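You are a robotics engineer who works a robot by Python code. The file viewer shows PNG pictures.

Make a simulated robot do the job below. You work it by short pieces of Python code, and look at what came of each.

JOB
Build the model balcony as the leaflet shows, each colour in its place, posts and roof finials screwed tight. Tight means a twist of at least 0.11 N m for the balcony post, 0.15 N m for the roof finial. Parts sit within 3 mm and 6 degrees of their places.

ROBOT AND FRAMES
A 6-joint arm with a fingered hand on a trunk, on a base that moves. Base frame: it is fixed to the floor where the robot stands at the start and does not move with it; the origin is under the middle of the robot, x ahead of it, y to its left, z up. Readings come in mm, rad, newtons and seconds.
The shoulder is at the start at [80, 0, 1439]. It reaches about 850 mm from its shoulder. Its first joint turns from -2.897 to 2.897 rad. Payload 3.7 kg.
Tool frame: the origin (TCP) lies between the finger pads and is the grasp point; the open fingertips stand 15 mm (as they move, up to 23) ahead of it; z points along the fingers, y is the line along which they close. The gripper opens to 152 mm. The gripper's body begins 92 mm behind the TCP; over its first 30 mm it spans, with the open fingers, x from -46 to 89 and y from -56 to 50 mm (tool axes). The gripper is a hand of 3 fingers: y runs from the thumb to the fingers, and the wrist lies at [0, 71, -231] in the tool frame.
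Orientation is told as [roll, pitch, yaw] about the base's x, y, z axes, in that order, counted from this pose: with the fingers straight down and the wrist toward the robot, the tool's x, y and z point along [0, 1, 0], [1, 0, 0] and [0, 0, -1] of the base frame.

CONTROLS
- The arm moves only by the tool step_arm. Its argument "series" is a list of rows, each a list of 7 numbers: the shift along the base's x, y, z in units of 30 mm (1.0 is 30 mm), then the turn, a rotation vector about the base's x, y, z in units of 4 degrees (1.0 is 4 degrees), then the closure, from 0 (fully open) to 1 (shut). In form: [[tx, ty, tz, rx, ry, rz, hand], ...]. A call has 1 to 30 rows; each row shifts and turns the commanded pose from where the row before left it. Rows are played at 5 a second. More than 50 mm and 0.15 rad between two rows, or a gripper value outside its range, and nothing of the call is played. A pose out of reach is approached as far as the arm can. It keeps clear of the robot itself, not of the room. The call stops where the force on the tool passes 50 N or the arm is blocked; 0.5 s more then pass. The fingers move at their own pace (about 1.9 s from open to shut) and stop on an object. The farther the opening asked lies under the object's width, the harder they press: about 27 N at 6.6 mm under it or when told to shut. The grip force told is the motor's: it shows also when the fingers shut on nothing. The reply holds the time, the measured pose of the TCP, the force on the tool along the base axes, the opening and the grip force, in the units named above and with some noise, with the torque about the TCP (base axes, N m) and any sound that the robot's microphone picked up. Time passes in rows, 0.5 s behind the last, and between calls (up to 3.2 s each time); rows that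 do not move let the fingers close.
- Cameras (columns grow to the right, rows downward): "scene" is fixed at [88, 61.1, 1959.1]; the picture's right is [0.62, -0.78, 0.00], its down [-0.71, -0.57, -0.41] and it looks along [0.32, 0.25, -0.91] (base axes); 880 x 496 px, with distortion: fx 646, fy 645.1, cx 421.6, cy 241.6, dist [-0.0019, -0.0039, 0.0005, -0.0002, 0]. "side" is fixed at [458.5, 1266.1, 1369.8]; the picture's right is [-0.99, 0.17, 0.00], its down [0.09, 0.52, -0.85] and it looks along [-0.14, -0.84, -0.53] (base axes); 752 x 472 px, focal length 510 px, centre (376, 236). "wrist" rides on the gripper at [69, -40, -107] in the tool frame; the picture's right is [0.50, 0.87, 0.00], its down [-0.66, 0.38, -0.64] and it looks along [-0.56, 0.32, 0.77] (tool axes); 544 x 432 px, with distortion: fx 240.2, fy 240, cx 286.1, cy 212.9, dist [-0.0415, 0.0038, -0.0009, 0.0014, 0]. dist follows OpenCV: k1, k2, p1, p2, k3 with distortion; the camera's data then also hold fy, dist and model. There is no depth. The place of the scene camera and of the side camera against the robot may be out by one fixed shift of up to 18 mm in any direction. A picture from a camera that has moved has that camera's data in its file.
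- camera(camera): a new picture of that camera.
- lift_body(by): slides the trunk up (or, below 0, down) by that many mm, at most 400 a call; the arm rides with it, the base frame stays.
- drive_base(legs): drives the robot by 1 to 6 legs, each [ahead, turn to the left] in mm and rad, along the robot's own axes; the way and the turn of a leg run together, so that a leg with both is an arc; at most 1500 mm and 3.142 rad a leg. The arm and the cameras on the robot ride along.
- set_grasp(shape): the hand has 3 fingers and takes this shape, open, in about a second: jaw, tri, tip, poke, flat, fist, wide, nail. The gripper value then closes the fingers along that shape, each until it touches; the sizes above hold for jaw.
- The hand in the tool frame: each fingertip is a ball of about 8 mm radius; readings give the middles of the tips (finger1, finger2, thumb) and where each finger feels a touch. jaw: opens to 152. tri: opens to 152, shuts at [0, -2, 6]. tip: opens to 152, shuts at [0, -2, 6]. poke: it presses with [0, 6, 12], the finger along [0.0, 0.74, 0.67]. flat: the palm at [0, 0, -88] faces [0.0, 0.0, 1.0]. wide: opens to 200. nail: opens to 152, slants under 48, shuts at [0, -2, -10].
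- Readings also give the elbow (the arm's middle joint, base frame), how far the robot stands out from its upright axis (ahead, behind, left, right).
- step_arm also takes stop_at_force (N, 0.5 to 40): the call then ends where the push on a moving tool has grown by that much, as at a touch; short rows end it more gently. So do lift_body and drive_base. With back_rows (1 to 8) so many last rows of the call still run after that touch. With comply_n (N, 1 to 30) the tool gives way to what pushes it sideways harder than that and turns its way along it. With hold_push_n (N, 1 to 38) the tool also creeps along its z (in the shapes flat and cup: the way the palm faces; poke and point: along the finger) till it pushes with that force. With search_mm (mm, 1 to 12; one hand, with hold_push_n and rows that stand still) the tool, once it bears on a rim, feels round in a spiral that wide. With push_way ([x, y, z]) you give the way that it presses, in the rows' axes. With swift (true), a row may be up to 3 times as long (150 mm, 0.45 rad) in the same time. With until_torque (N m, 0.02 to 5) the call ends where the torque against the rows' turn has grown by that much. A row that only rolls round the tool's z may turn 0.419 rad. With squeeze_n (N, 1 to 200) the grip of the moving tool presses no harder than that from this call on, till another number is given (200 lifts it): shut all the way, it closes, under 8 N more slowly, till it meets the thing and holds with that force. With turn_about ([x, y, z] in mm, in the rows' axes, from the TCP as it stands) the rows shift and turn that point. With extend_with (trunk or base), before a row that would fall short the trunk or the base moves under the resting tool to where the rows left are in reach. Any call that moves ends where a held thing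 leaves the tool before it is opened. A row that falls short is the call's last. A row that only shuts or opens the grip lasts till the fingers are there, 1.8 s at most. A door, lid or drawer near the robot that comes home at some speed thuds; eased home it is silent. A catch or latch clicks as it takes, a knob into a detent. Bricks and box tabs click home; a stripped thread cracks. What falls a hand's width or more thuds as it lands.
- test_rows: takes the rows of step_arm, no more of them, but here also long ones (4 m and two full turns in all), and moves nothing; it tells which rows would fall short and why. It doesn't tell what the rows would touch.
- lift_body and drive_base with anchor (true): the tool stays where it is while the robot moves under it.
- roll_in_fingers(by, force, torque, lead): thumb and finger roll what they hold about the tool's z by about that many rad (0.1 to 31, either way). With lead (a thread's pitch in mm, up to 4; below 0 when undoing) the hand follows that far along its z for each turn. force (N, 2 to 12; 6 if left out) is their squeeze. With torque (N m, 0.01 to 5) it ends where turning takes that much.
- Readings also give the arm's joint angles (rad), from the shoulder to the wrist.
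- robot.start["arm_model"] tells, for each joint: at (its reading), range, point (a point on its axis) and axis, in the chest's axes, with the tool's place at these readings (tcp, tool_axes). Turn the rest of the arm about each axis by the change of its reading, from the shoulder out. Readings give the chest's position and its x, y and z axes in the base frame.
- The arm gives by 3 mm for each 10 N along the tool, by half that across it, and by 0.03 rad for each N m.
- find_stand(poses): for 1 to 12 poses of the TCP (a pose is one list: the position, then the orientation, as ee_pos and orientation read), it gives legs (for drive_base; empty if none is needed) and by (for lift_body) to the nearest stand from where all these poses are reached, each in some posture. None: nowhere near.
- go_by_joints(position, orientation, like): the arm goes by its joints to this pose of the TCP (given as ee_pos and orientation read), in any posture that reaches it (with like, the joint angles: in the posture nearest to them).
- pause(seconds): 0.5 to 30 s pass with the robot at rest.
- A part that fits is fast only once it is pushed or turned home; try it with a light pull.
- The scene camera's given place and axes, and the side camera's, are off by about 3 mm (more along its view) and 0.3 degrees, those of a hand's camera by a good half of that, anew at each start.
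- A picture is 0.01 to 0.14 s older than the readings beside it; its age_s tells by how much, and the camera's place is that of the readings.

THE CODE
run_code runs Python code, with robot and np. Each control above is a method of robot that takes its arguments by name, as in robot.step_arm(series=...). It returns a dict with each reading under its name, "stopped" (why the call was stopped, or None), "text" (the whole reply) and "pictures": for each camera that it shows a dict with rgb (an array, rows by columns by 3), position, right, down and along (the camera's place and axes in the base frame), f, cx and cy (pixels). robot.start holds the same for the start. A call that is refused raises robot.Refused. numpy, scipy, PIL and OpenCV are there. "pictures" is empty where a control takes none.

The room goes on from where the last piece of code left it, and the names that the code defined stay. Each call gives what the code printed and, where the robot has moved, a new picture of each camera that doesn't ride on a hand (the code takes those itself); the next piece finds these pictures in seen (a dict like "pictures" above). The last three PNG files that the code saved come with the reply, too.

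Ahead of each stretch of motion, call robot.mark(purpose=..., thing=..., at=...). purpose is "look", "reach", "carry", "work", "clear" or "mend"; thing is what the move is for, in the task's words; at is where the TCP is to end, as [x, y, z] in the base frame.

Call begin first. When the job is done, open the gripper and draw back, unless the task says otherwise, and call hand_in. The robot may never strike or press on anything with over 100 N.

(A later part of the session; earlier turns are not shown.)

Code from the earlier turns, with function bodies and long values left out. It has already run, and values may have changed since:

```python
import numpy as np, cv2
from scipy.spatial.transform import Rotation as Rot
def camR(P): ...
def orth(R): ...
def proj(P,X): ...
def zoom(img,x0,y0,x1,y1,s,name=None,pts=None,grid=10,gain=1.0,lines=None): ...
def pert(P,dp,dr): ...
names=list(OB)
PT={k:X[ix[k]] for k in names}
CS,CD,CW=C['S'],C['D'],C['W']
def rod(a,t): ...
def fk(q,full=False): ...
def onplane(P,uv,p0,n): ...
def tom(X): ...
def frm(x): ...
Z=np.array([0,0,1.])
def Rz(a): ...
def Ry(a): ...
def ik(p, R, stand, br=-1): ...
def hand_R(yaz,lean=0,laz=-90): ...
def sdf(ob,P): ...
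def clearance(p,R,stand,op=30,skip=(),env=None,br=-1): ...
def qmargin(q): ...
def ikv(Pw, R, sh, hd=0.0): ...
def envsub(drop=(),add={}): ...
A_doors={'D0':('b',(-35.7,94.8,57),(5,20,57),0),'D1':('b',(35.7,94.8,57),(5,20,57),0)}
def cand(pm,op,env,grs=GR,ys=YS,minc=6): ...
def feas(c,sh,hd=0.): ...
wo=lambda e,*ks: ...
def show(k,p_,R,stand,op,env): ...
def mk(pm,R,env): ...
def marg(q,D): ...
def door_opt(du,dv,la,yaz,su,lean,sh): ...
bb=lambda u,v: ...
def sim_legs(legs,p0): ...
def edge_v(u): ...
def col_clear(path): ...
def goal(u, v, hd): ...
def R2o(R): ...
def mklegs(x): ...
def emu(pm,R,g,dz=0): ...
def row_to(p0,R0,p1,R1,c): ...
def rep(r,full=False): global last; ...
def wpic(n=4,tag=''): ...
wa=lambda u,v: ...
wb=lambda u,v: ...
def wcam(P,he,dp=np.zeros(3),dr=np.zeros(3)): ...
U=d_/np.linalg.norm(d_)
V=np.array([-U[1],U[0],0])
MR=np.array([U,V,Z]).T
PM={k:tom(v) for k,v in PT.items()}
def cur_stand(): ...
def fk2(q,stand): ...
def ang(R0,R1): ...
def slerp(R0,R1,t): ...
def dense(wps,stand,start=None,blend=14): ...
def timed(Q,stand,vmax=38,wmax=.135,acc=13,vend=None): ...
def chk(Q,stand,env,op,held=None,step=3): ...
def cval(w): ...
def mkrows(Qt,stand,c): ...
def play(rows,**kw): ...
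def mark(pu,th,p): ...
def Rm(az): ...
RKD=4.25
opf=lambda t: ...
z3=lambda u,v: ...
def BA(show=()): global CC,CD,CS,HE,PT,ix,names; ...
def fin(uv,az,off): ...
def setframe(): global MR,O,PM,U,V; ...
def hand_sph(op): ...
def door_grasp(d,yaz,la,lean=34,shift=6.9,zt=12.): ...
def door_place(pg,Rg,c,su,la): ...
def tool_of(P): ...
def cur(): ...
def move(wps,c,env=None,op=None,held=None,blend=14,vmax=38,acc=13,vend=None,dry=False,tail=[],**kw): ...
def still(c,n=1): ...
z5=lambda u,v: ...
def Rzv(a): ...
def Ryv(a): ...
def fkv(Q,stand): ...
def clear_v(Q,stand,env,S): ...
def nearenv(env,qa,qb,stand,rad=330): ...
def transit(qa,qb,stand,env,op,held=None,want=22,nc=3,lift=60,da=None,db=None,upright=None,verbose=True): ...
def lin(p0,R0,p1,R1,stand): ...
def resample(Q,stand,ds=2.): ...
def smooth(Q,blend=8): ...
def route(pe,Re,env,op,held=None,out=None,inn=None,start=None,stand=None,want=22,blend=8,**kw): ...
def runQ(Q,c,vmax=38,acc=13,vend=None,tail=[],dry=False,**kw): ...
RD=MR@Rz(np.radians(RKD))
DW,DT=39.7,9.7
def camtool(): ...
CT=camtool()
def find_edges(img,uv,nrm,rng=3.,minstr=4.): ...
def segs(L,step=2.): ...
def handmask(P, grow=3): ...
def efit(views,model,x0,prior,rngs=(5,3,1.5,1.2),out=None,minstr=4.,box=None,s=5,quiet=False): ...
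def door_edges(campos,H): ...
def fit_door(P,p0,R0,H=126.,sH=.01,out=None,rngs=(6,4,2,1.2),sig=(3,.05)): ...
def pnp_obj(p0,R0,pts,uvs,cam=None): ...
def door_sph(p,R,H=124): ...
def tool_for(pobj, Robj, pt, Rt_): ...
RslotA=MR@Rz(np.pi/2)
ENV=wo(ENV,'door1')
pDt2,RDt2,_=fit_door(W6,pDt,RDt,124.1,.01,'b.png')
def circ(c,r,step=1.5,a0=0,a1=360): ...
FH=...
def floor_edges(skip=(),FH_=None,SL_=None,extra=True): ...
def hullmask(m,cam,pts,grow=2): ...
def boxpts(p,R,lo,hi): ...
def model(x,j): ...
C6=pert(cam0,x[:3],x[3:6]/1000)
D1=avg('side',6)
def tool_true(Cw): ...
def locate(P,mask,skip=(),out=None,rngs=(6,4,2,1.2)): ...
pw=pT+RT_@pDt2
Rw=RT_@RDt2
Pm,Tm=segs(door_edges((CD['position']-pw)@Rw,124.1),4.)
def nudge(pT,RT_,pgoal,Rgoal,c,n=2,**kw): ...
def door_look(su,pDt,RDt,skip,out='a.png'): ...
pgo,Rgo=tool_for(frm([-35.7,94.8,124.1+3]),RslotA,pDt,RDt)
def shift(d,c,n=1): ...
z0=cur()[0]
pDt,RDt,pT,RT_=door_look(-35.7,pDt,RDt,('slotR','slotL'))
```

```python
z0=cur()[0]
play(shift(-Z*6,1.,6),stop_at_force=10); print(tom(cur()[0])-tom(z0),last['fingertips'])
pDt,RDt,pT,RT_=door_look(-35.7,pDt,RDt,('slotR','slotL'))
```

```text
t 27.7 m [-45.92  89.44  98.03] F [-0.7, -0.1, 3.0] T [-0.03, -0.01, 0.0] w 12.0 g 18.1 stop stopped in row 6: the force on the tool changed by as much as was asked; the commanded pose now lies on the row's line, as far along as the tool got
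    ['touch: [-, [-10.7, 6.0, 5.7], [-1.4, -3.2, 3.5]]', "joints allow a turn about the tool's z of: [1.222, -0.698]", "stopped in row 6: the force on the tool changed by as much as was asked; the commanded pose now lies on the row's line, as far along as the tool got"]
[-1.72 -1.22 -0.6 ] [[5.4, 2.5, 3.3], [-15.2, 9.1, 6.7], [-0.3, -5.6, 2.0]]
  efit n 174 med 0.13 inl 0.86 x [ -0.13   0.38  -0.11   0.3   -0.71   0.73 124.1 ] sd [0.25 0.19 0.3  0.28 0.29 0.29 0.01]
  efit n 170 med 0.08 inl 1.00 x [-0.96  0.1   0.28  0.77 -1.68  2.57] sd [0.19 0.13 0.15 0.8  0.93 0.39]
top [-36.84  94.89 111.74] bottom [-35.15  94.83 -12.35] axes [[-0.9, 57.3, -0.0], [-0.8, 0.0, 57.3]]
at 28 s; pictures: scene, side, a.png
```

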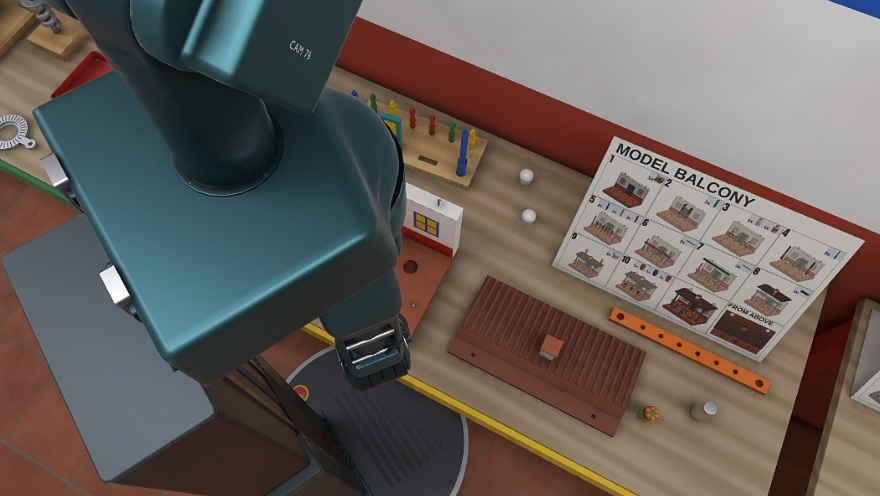

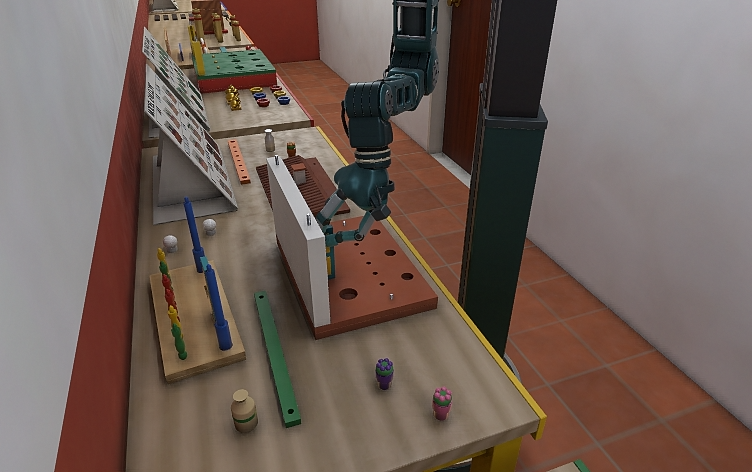

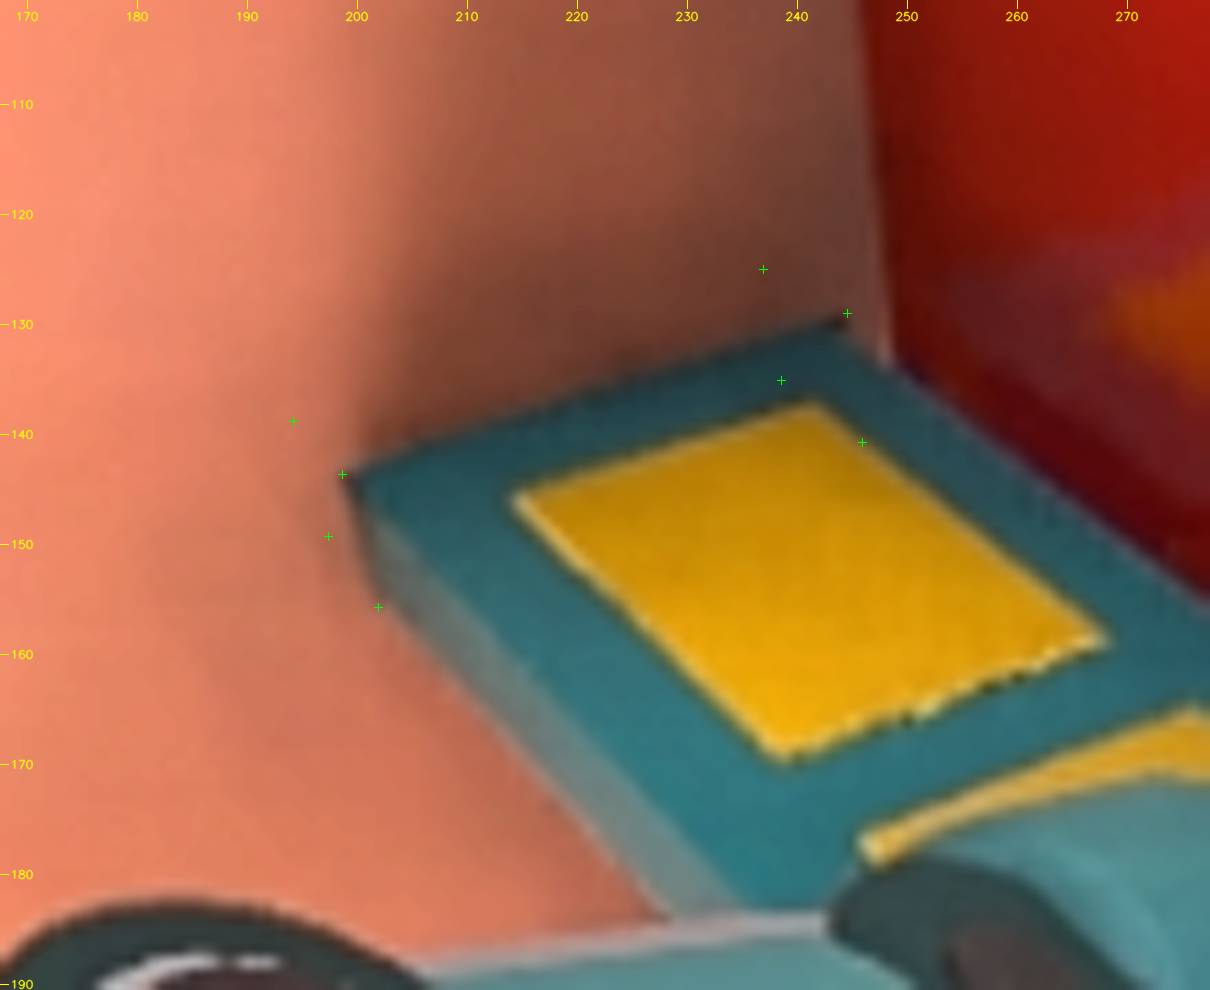

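```python
play(shift(Z*3.5+U*.6,1.,3)+still(1.,2),stop_at_force=6)
pDt,RDt,pT,RT_=door_look(-35.7,pDt,RDt,('slotR','slotL'))
```

```text
t 28.8 m [-46.19  90.62 101.33] F [0.3, 0.6, -1.0] T [0.01, -0.01, -0.01] w 12.0 g 17.6 stop None
    ['mean force: [-0.27, 0.19, -0.59]', 'touch: [-, [-11.6, 6.5, 5.4], [-0.9, -2.6, 2.7]]', "joints allow a turn about the tool's z of: [1.222, -0.698]"]
  efit n 189 med 0.14 inl 0.90 x [  3.76  -3.    -4.53  -6.05  -1.34  -1.99 124.1 ] sd [0.23 0.2  0.32 0.26 0.23 0.22 0.01]
  efit n 169 med 0.07 inl 1.00 x [-1.05  0.54  0.58  0.91  0.24  1.92] sd [0.18 0.14 0.15 0.83 0.85 0.37]
top [-40.64  91.96 117.93] bottom [-33.48  95.82  -5.9 ] axes [[-0.7, 57.3, 1.7], [-3.3, -1.8, 57.2]]
at 29 s; pictures: scene, side, a.png
```

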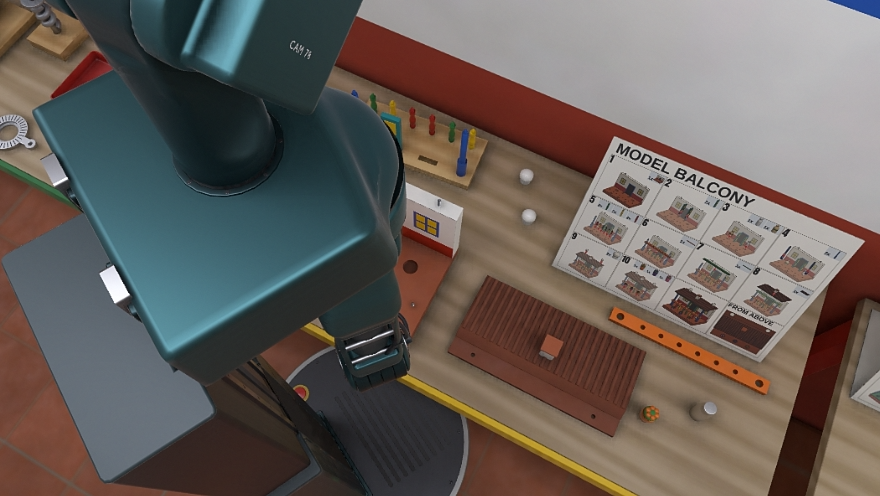

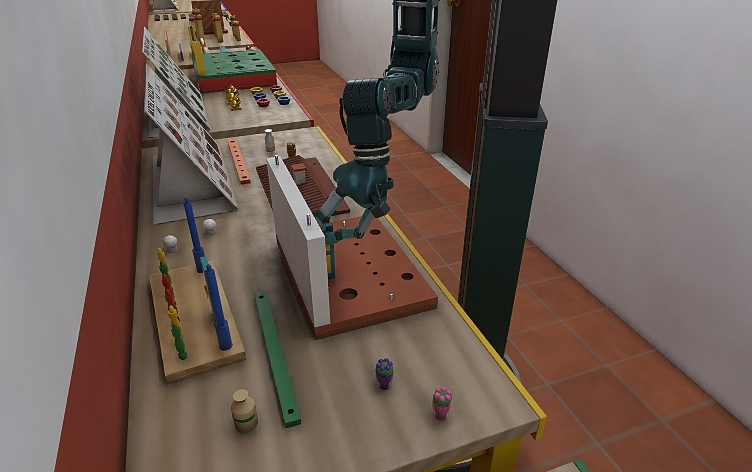

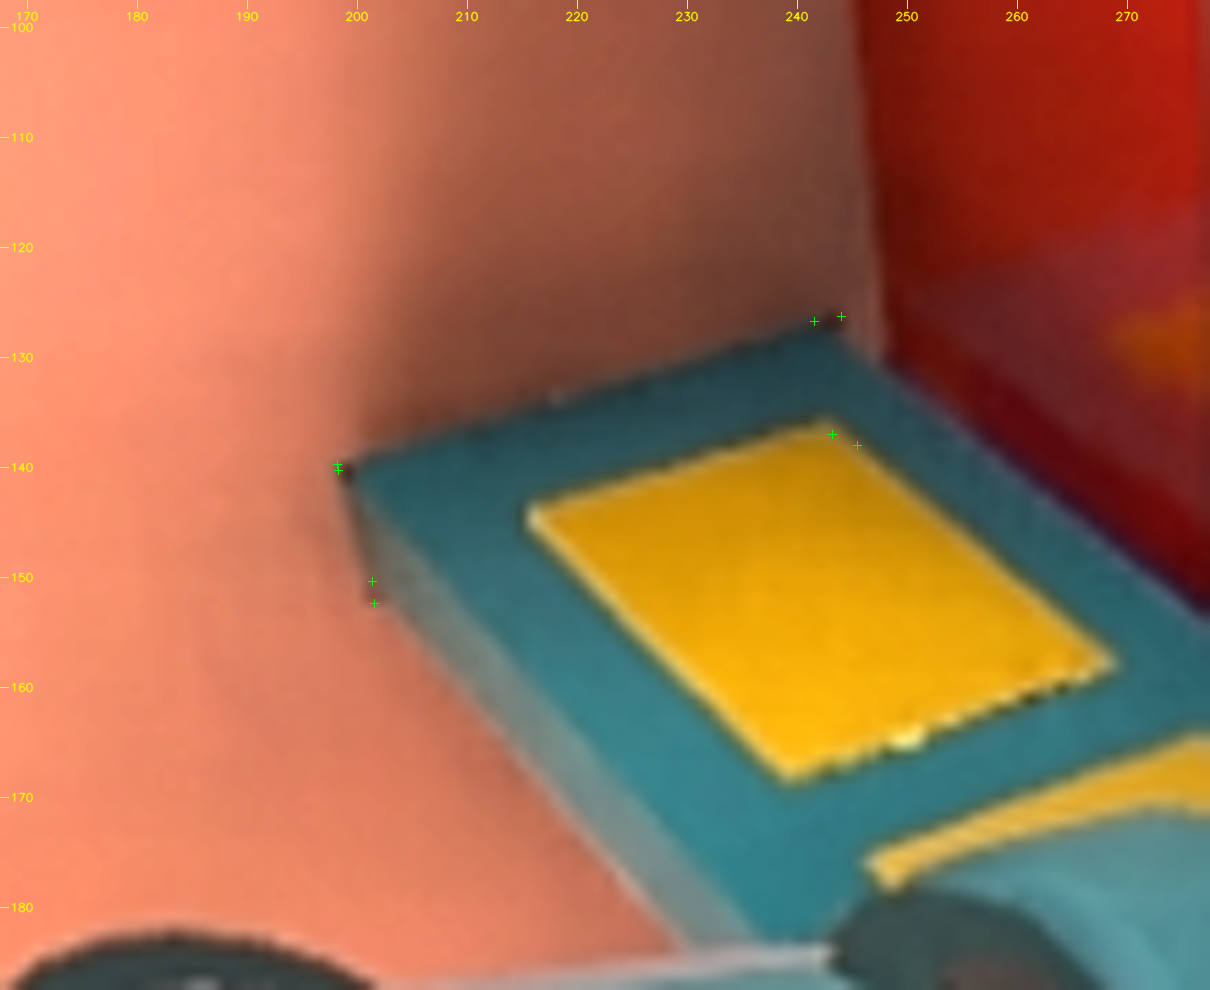

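```python
play(shift(-Z*5.5,1.,4),stop_at_force=3); print(tom(cur()[0]))
ENV['D0']=A_doors['D0']
def door_grasp(d,yaz,la,lean=34,shift=6.9,zt=12.,off=7.):
    c=np.mean([PM[d+x] for x in 'abcd'],0); R=hand_R(RKD+yaz,lean,la+RKD)
    lone_front=(round((yaz+30)/60)%2==0)
    pm=c+Rm(RKD+la)*shift+Rm(RKD+90)*(off if lone_front else -off); pm[2]=c[2]-zt
    return frm(pm),R,c
for dz in (0,38):
    stand=cur_stand(); stand=(stand[0]+Z*dz,stand[1]); e_=wo(ENV,'door0')
    for yaz,la,lean in ((-150,0,36),(-150,0,42),(-150,0,48),(-30,180,28)):
        pg,Rg,c=door_grasp('d0',yaz,la,lean,9); show('%d %d %d'%(yaz,la,lean),tom(pg),Rg,stand,40,e_)
        ps,Rs=door_place(pg,Rg,c,35.7,la); show('   slot',tom(ps),Rs,stand,26,e_); show('   hover',tom(ps+Z*20),Rs,stand,12,e_)
```

```text
t 30.2 m [-47.03  90.49  98.33] F [-0.4, -0.2, 0.4] T [-0.04, -0.05, 0.02] w 12.0 g 18.2 stop stopped in row 4: the force on the tool changed by as much as was asked; the commanded pose now lies on the row's line, as far along as the tool got
    ['touch: [-, [-11.0, 6.0, 6.3], [-0.9, -2.8, 3.4]]', "joints allow a turn about the tool's z of: [1.222, -0.698]", "stopped in row 4: the force on the tool changed by as much as was asked; the commanded pose now lies on the row's line, as far along as the tool got"]
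[-45.79  89.76  97.04]
   -150 0 36 [-0.75  0.43  1.11 -0.06 -1.23 -1.79] 550 [(13.9, 'postR', 'cam'), (29.9, 'sp2', 'fing'), (30.1, 'sp3', 'fing')]
        slot [-1.23 -0.28  2.03 -0.26 -1.96  0.25] 383 [(5.5, 'wall', 'fing'), (21.6, 'D0', 'fing'), (46.3, 'wsR', 'fing')]
       hover [-1.23 -0.28  2.1  -0.27 -2.03  0.23] 366 [(9.7, 'wall', 'fing'), (35.6, 'D0', 'fing'), (48.0, 'wsR', 'fing')]
   -150 0 42 [-0.7   0.43  1.09  0.06 -1.17 -1.85] 554 [(12.4, 'postR', 'cam'), (27.3, 'sp3', 'fing'), (29.1, 'sp2', 'fing')]
        slot [-1.32 -0.33  2.03 -0.31 -1.86  0.36] 384 [(6.2, 'wall', 'fing'), (21.5, 'D0', 'fing'), (50.1, 'wsR', 'fing')]
       hover [-1.32 -0.33  2.1  -0.32 -1.93  0.33] 367 [(10.7, 'wall', 'fing'), (34.7, 'D0', 'fing'), (51.9, 'wsR', 'fing')]
   -150 0 48 [-0.65  0.43  1.03  0.19 -1.12 -1.92] 560 [(11.7, 'postR', 'cam'), (24.1, 'sp3', 'fing'), (28.0, 'sp2', 'fing')]
        slot [-1.41 -0.37  2.01 -0.37 -1.76  0.48] 389 [(7.1, 'wall', 'fing'), (21.5, 'D0', 'fing'), (54.4, 'wsR', 'fing')]
       hover [-1.41 -0.38  2.08 -0.37 -1.83  0.46] 371 [(11.1, 'wall', 'fing'), (33.9, 'D0', 'fing'), (56.1, 'wsR', 'fing')]
  -30 180 28 [-1.08  0.66  0.73 -0.05 -1.05  2.53] 588 [(6.7, 'postL', 'palm'), (30.6, 'sp1', 'fing'), (33.4, 'roomwall', 'cam')]
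        slot [-0.91 -0.29  2.07  0.36 -1.76  0.92] 373 [(1.1, 'wall', 'fing'), (33.6, 'D0', 'fing'), (67.1, 'wsR', 'fing')]
       hover [-0.91 -0.29  2.15  0.37 -1.83  0.95] 356 [(5.4, 'wall', 'fing'), (38.1, 'D0', 'fing'), (63.3, 'wsR', 'fing')]
   -150 0 36 [-0.75  0.47  0.9  -0.07 -1.05 -1.78] 574 [(13.9, 'postR', 'cam'), (29.9, 'sp2', 'fing'), (30.1, 'sp3', 'fing')]
        slot [-1.23 -0.28  1.88 -0.25 -1.82  0.29] 416 [(5.5, 'wall', 'fing'), (21.6, 'D0', 'fing'), (46.3, 'wsR', 'fing')]
       hover [-1.23 -0.28  1.96 -0.25 -1.89  0.27] 399 [(9.7, 'wall', 'fing'), (35.6, 'D0', 'fing'), (48.0, 'wsR', 'fing')]
   -150 0 42 [-0.7   0.47  0.86  0.07 -0.99 -1.87] 578 [(12.4, 'postR', 'cam'), (27.3, 'sp3', 'fing'), (29.1, 'sp2', 'fing')]
        slot [-1.32 -0.32  1.88 -0.3  -1.72  0.4 ] 418 [(6.2, 'wall', 'fing'), (21.5, 'D0', 'fing'), (50.1, 'wsR', 'fing')]
       hover [-1.32 -0.33  1.96 -0.3  -1.79  0.38] 400 [(10.7, 'wall', 'fing'), (34.7, 'D0', 'fing'), (51.9, 'wsR', 'fing')]
   -150 0 48 [-0.65  0.49  0.78  0.21 -0.93 -1.97] 585 [(11.7, 'postR', 'cam'), (24.1, 'sp3', 'fing'), (28.0, 'sp2', 'fing')]
        slot [-1.41 -0.36  1.85 -0.36 -1.63  0.53] 423 [(7.1, 'wall', 'fing'), (21.5, 'D0', 'fing'), (54.4, 'wsR', 'fing')]
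       hover [-1.41 -0.37  1.93 -0.36 -1.7   0.51] 405 [(11.1, 'wall', 'fing'), (33.9, 'D0', 'fing'), (56.1, 'wsR', 'fing')]
  -30 180 28 [-1.08  0.83  0.24 -0.06 -0.71  2.56] 610 [(6.7, 'postL', 'palm'), (30.6, 'sp1', 'fing'), (33.4, 'roomwall', 'cam')]
        slot [-0.91 -0.3   1.93  0.36 -1.62  0.87] 405 [(1.1, 'wall', 'fing'), (33.6, 'D0', 'fing'), (67.1, 'wsR', 'fing')]
       hover [-0.91 -0.3   2.01  0.36 -1.69  0.9 ] 388 [(5.4, 'wall', 'fing'), (38.1, 'D0', 'fing'), (63.3, 'wsR', 'fing')]
at 30 s; pictures: scene, side
```

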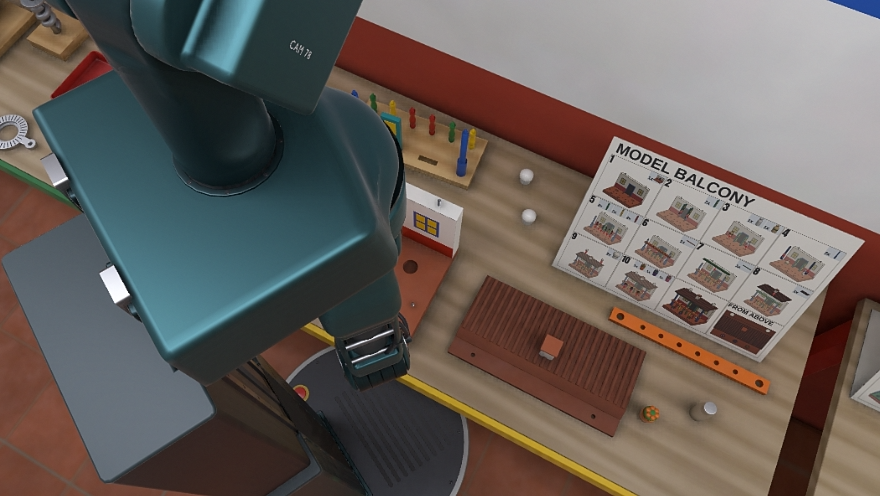

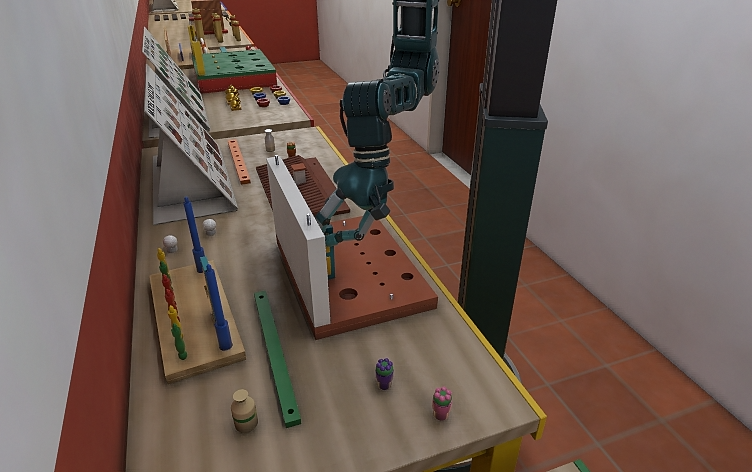

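```python
p0,R0=cur(); mark('clear','door leaf',p0-R0[:,2]*35)
play(shift(U*3.5-V*1.5,cval(24))+still(cval(24))); print(last['fingertips'])
pg,Rg,cD=door_grasp('d0',-30,180,30,9,10.5)
p0,R0=cur()
Q=route(pg+Z*30,Rg,ENV,30,out=-R0[:,2]*30,inn=-Z*20,want=24)
mark('reach','door leaf',pg)
runQ(Q,lambda t:cval(24) if t<.25 else cval(38))
W7=wpic(4,'hover d0'); zoom(W7['rgb'],0,0,544,432,3,'a.png',grid=20,pts=proj(wcam(W7,HE),[PT[k] for k in names if (PT[k]-W7['position'])@W7['along']>30]))
```

```text
t 31.1 m [-40.94  88.34  96.73] F [-1.5, 0.4, 0.1] T [0.02, -0.02, 0.0] w 24.5 g 0.0 stop None
    ['touch: [[37.4, 24.4, -3.9], -, -]', "joints allow a turn about the tool's z of: [1.222, -0.698]"]
[[18.3, 10.2, 6.1], [-17.0, 9.9, 6.1], [-0.6, -21.4, 6.7]]
  clear: [(1.1, 'D0', 'fing', 0.05), (1.8, 'wall', 'fing', 0.0), (5.0, 'door0', 'fing', 1.0), (12.6, 'postL', 'fing', 1.0), (30.2, 'wsL', 'fing', 0.43), (33.6, 'roomwall', 'cam', 0.98)]
  q min [-1.47 -0.22  0.88 -0.08 -1.85  1.33] max [-1.09  0.65  2.25  0.16 -1.2   2.54] margin 0.16
  length 404 top 228
16 rows: every row is in reach
t 34.7 m [-75.26 300.45 126.53] F [0.0, -0.8, 0.4] T [-0.03, -0.03, -0.02] w 36.9 g 0.0 stop None
    ["joints allow a turn about the tool's z of: [0.349, -0.698]"]
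at 35 s; pictures: scene, side, a.png
```

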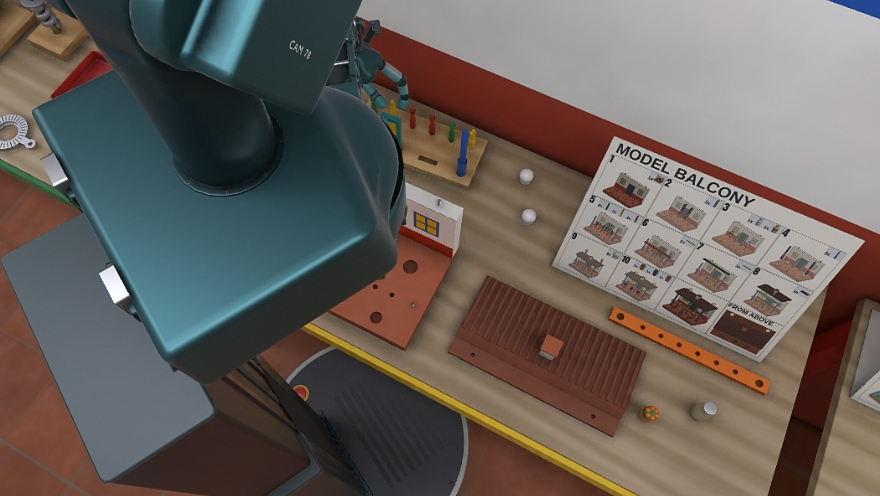

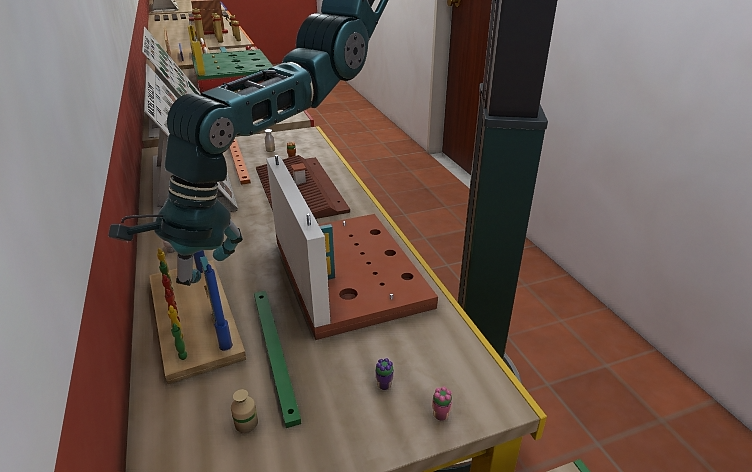

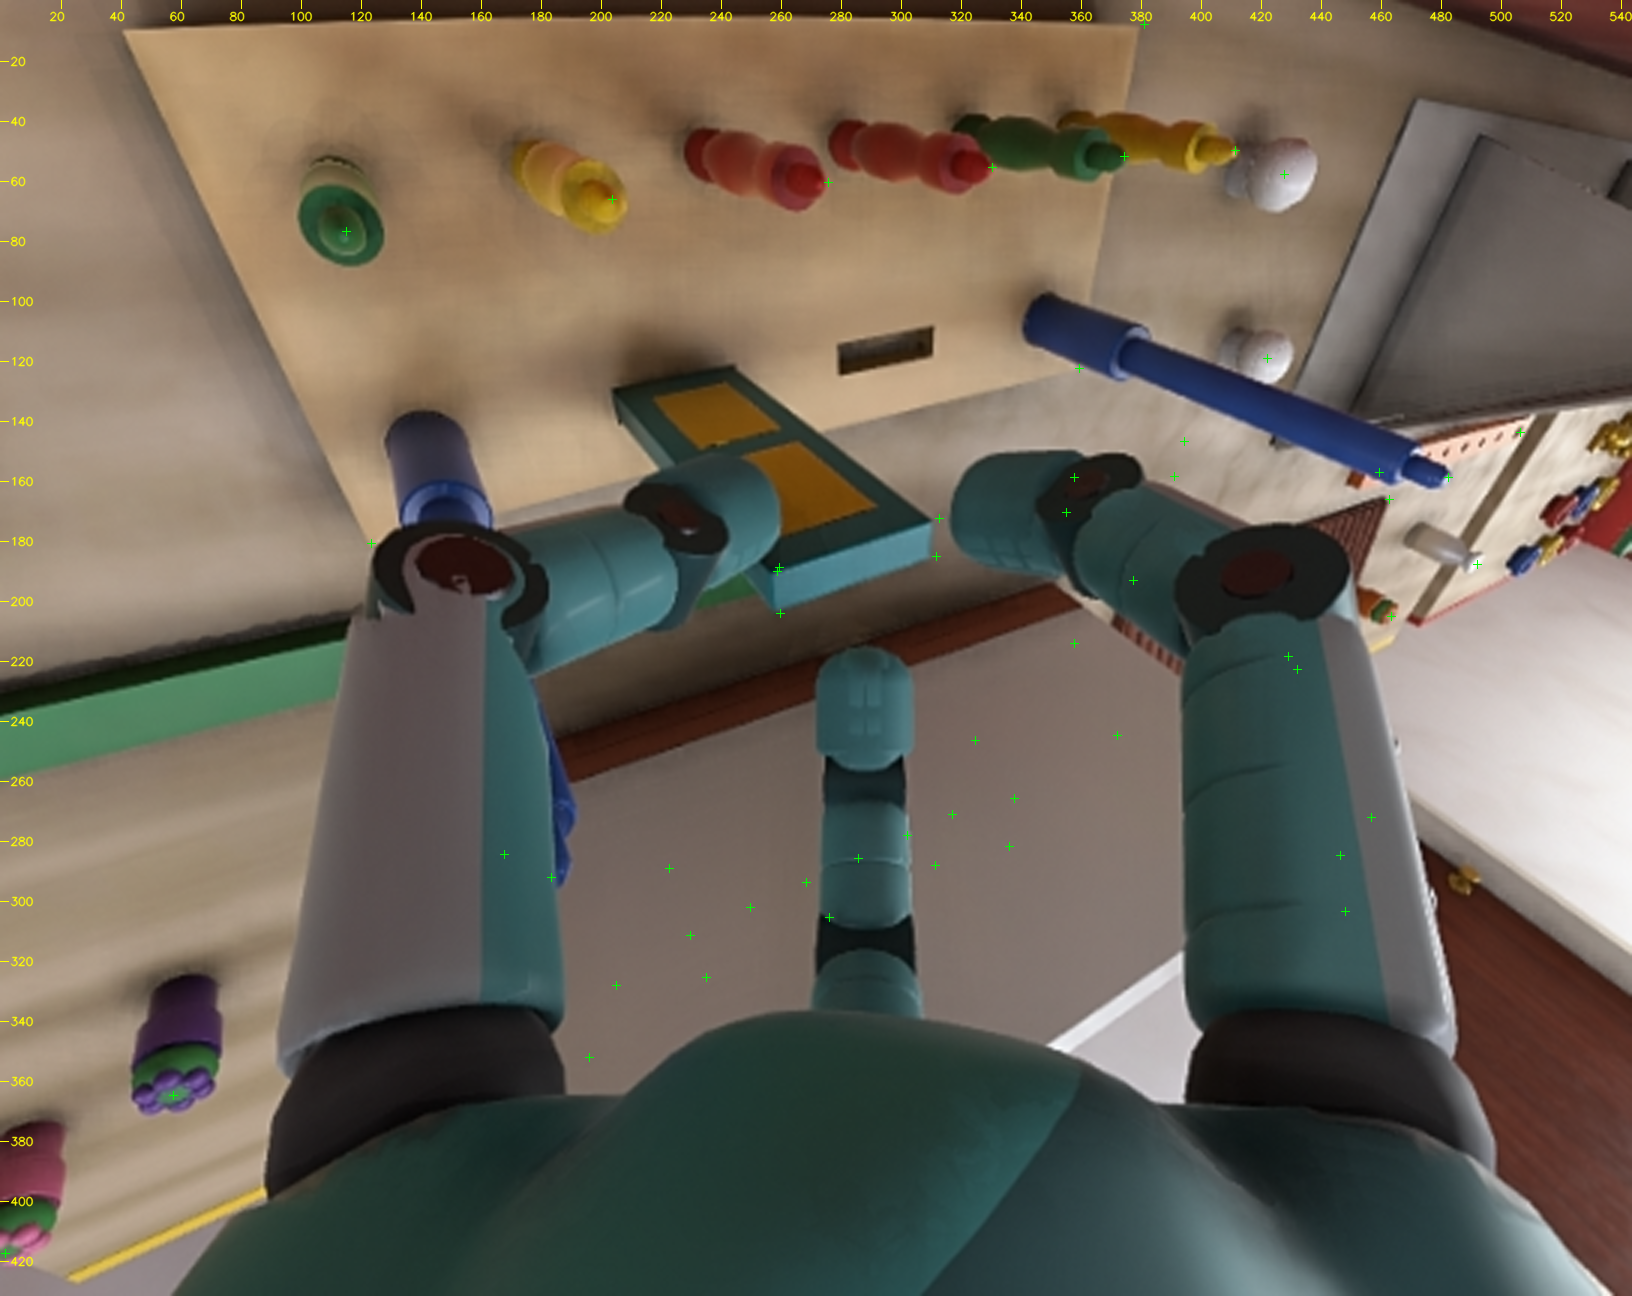

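```python
_hs=hand_sph
def hand_sph(op):
    S,T=_hs(op); S=S.copy()
    for j in range(3): S[j*13+2,3]=11;S[j*13+3,3]=13;S[j*13+4,3]=12
    return S,T
p0,R0=tool_of(W7); pD=frm(cD)
a_,b_,_=fit_door(W7,(pD-p0)@R0,R0.T@RD,114.4,.01,'a.png',rngs=(5,3,1.5,1.2),sig=(1.5,.004))
print('hand is off by',(pD-(p0+R0@a_))@MR)
pT=pD-R0@a_
pg,Rg,cD=door_grasp('d0',-30,180,30,11,10.5); show('grasp',tom(pg),Rg,cur_stand(),38,wo(ENV,'door0'))
print(tom(pT),tom(pg))
```

```text
efit n 279 med 0.15 inl 0.88 x [ -1.45  -0.48   1.06   1.17   0.22   0.23 114.4 ] sd [0.16 0.11 0.3  0.16 0.14 0.2  0.01]
hand is off by [0.37 1.05 1.49]
       grasp [-1.09  0.69  0.67 -0.09 -1.03  2.56] 592 [(6.9, 'postL', 'palm'), (31.5, 'sp1', 'fing'), (33.9, 'roomwall', 'cam')]
[-75.03 300.06 124.79] [-75.97 299.29  93.93]
at 35 s; pictures: a.png
```

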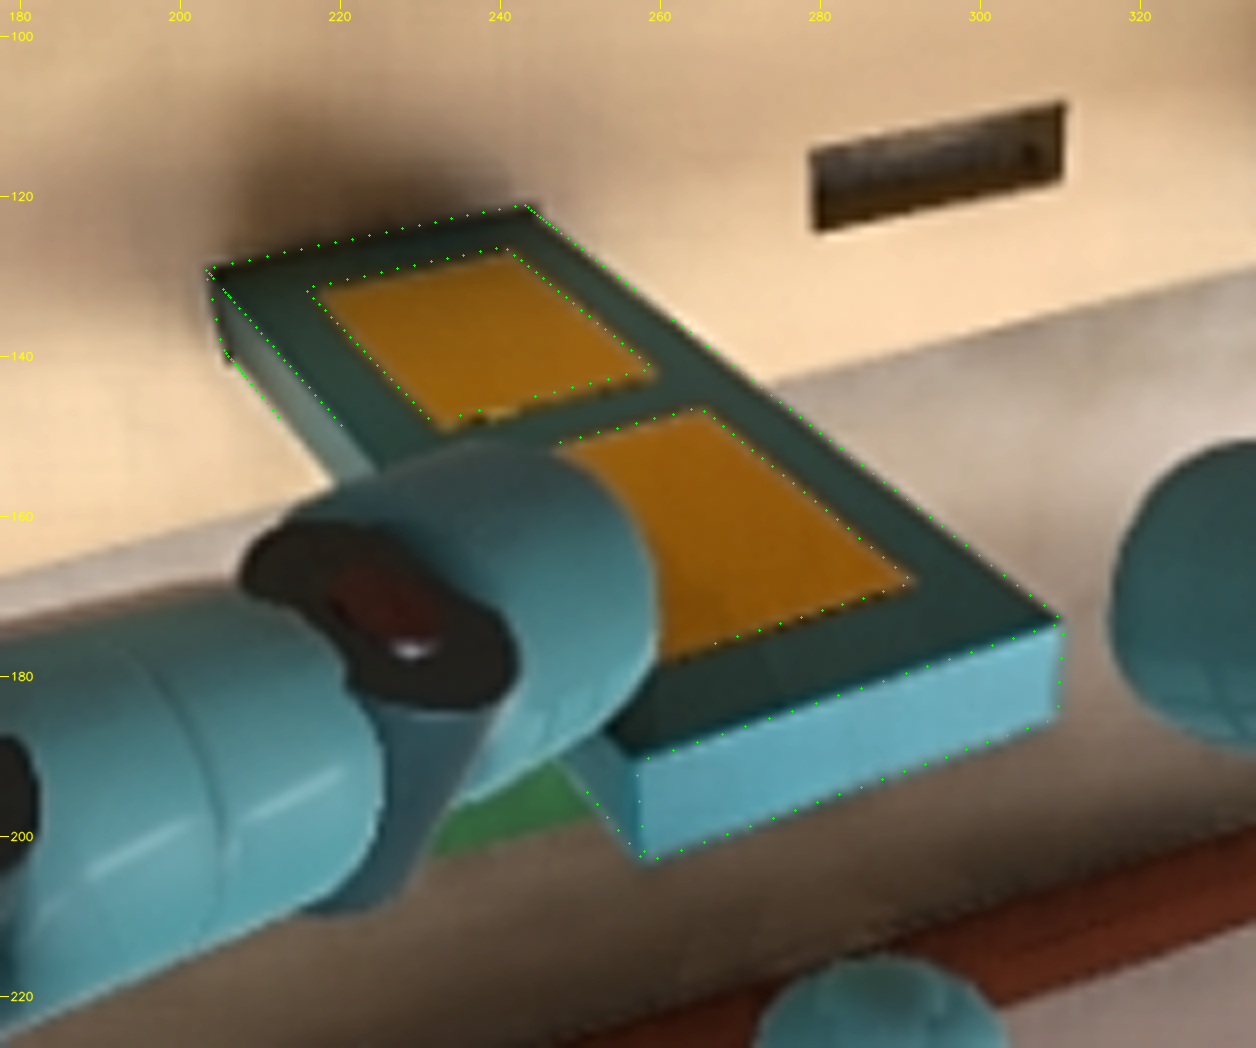

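```python
r=nudge(pT,R0,pg,Rg,cval(38),6,stop_at_force=3)
if not r['stopped']:
    play(still(1.0,2),squeeze_n=18); print(last['fingertips'])
    pgrasp,Rgrasp=cur()
    mark('carry','door leaf',frm([26,84,100]))
    play(shift(Z*24,1.,3),stop_at_force=8); print(last['fingertips'])
    W8=wpic(4,'lift d0')
    pDt,RDt,_=fit_door(W8,(pD-pg)@Rg+np.array([-2,1,0]),Rg.T@RD,124.1,.01,'a.png',rngs=(8,6,4,2,1.2),sig=(3,.05))
    print(pDt-(pD-pg)@Rg,np.degrees(Rot.from_matrix((Rg.T@RD).T@RDt).as_rotvec()),(pDt-[0,0,5])@RDt[:,1]*-1)
```

```text
t 36.4 m [-75.79 299.34  94.63] F [-0.2, 0.3, 0.6] T [0.02, -0.02, -0.01] w 36.9 g 0.1 stop None
    ["joints allow a turn about the tool's z of: [0.349, -0.349]"]
t 38.1 m [-75.74 299.12  94.53] F [-0.5, -0.8, -0.1] T [0.0, 0.03, 0.02] w 9.9 g 18.1 stop None
    ['mean force: [-0.22, -0.01, -0.14]', 'touch: [[2.3, 4.5, 5.0], [-10.3, 5.2, 6.0], [-1.4, -3.5, 3.6]]', "joints allow a turn about the tool's z of: [0.349, -0.349]"]
[[6.5, 3.8, 5.1], [-15.2, 9.5, 5.9], [-0.3, -8.7, 2.6]]
t 39.4 m [-76.64 299.2  119.33] F [-0.2, -1.1, -0.4] T [-0.01, 0.0, -0.01] w 9.8 g 17.9 stop None
    ['touch: [[1.9, 3.3, 5.1], [-10.6, 6.3, 6.4], [-0.5, -2.9, 4.3]]', "joints allow a turn about the tool's z of: [0.349, -0.524]"]
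[[6.5, 3.8, 5.1], [-15.2, 9.5, 5.9], [-0.3, -7.6, 2.3]]
  efit n 191 med 0.14 inl 0.98 x [ -0.76  -1.74  -2.84   1.87   4.67   0.55 124.1 ] sd [0.28 0.3  0.45 0.36 0.24 0.25 0.01]
[-2.76 -0.74 -2.84] [ 2.63 -0.41  1.15] 8.370730480025395
at 39 s; pictures: scene, side, a.png
```

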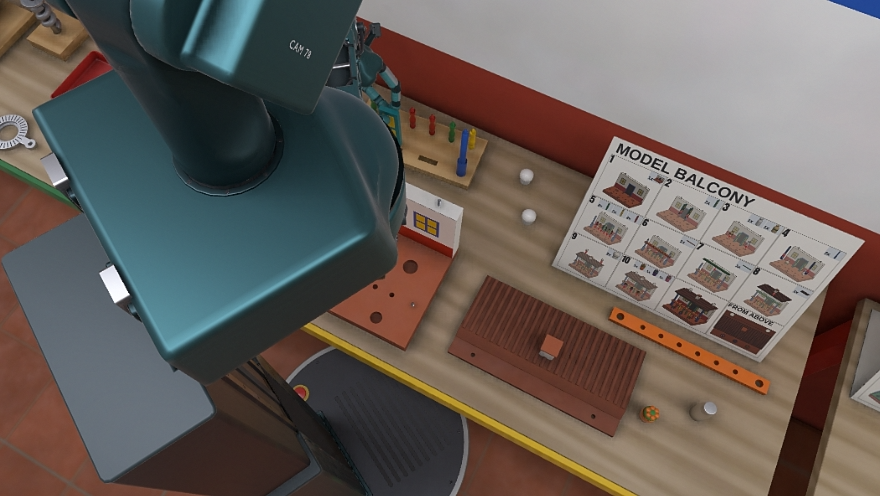

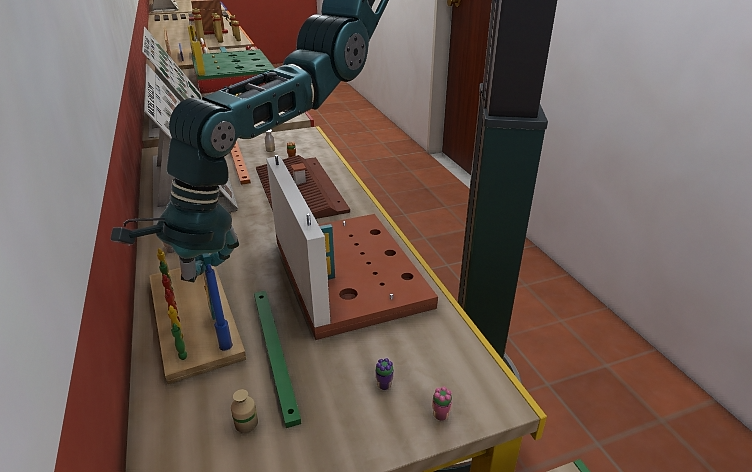

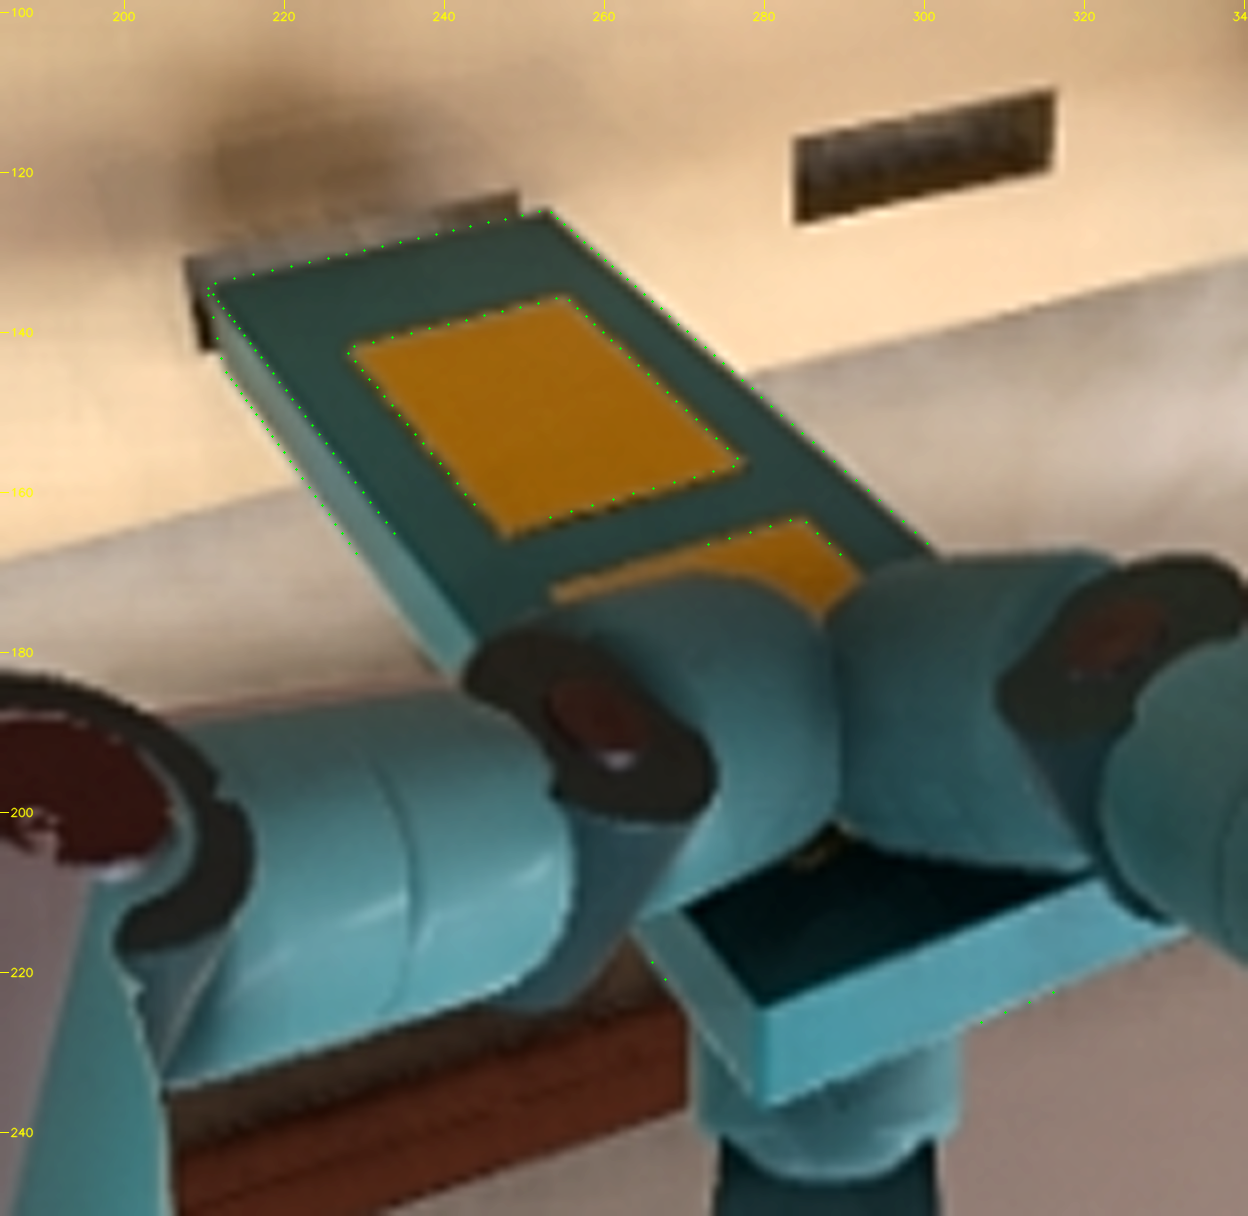

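```python
def handmask(P,grow=3,fing=(0,1,2)):
    m=np.zeros((432,544),np.uint8)
    for j in fing:
        r=np.hypot(*P['tips'][j][:2]); S,T=_hs(2*(r-8)); S=S[j*13:(j+1)*13-1]
        pts=proj(CT,S[:,:3]); dist=(S[:,:3]-CT['position'])@CT['along']; rr=S[:,3]*240/np.maximum(dist,15)*1.05+grow
        for i in range(len(S)):
            if dist[i]>20: cv2.circle(m,(int(pts[i,0]),int(pts[i,1])),int(rr[i]),1,-1)
    m[332:]=1; m[215:,75:195]=1; m[215:,385:500]=1
    return m
def fit_door(P,p0,R0,H=126.,sH=.01,out=None,rngs=(6,4,2,1.2),sig=(3,.05),zcut=-999):
    cp=(CT['position']-p0)@R0; Pm,Tm=segs(door_edges(cp,126.),2.); k=Pm[:,2]>zcut; Pm,Tm=Pm[k],Tm[k]
    def model(x,j):
        R=Rot.from_rotvec(x[3:6]/100).as_matrix()@R0; Q=Pm.copy(); Q[:,2]=np.where(Q[:,2]<-104,-104+(Q[:,2]+104)*(x[6]-104)/22,Q[:,2])
        return p0+x[:3]+Q@R.T,Tm@R.T,CT
    x=efit([(P['f32'],handmask(P,2,(0,2)))],model,[0]*6+[H],[sig[0]]*3+[sig[1]*100]*3+[sH],rngs,out,minstr=2.5)
    return p0+x[:3],Rot.from_rotvec(x[3:6]/100).as_matrix()@R0,x[6]
pDt,RDt,_=fit_door(W8,pDt,RDt,124.1,.01,None,rngs=(4,2,1.2))
ENV=wo(ENV,'door0')
ps,Rs=tool_for(frm([35.7,94.8,112.1]),RslotA,pDt,RDt)
show('final',tom(ps),Rs,cur_stand(),12,ENV); show('open',tom(ps+U*3-V*2),Rs,cur_stand(),22,ENV)
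Q=route(ps+Z*19-V*3,Rs,ENV,12,held=door_sph(pDt,RDt),out=Z*20,inn=-Z*18+V*8,want=22)
mark('carry','door leaf',ps)
runQ(Q,1.,vmax=34,acc=10)
pDt,RDt,pT,RT_=door_look(35.7,pDt,RDt,('slotR','slotL'))
```

```text
efit n 252 med 0.15 inl 0.93 x [  0.3   -0.32  -0.3   -0.38  -0.31   0.14 124.1 ] sd [0.19 0.13 0.26 0.17 0.17 0.21 0.01]
       final [-0.97 -0.29  2.06  0.31 -1.72  0.98] 376 [(2.7, 'wall', 'fing'), (30.7, 'D0', 'fing'), (70.7, 'wsR', 'fing')]
        open [-0.96 -0.3   2.07  0.31 -1.72  0.98] 374 [(1.7, 'wall', 'fing'), (31.9, 'D0', 'fing'), (69.9, 'wsR', 'fing')]
  clear: [(5.8, 'wall', 'fing', 1.0), (6.1, 'floor', 'held', 1.0), (6.4, 'wall', 'held', 1.0), (11.1, 'postL', 'fing', 0.0), (14.5, 'rack', 'held', 0.0), (30.5, 'table', 'held', 0.0)]
  q min [-1.9  -0.32  0.84 -0.59 -1.94  1.01] max [-0.98  0.65  2.49  0.31 -1.16  2.55] margin 0.07
  length 548 top 297
21 rows: every row is in reach
t 44.0 m [ 26.03  84.99 122.03] F [-0.1, 0.4, -1.2] T [0.0, 0.04, 0.0] w 9.8 g 18.0 stop None
    ['touch: [[1.0, 2.7, 4.8], [-12.2, 6.2, 6.0], -]', "joints allow a turn about the tool's z of: [1.571, -0.349]"]
  efit n 247 med 0.20 inl 0.91 x [ -0.74   0.21   0.55   1.82   1.03   1.2  124.1 ] sd [0.22 0.15 0.33 0.21 0.2  0.24 0.01]
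  efit n 121 med 0.08 inl 1.00 x [-0.84 -0.19 -0.39  1.53 -0.4   2.17] sd [0.3  0.37 0.28 1.8  1.39 0.56]
top [ 34.37  91.52 133.18] bottom [32.47 89.54  9.11] axes [[-0.1, 57.3, -0.9], [0.9, 0.9, 57.3]]
at 44 s; pictures: scene, side, a.png
```

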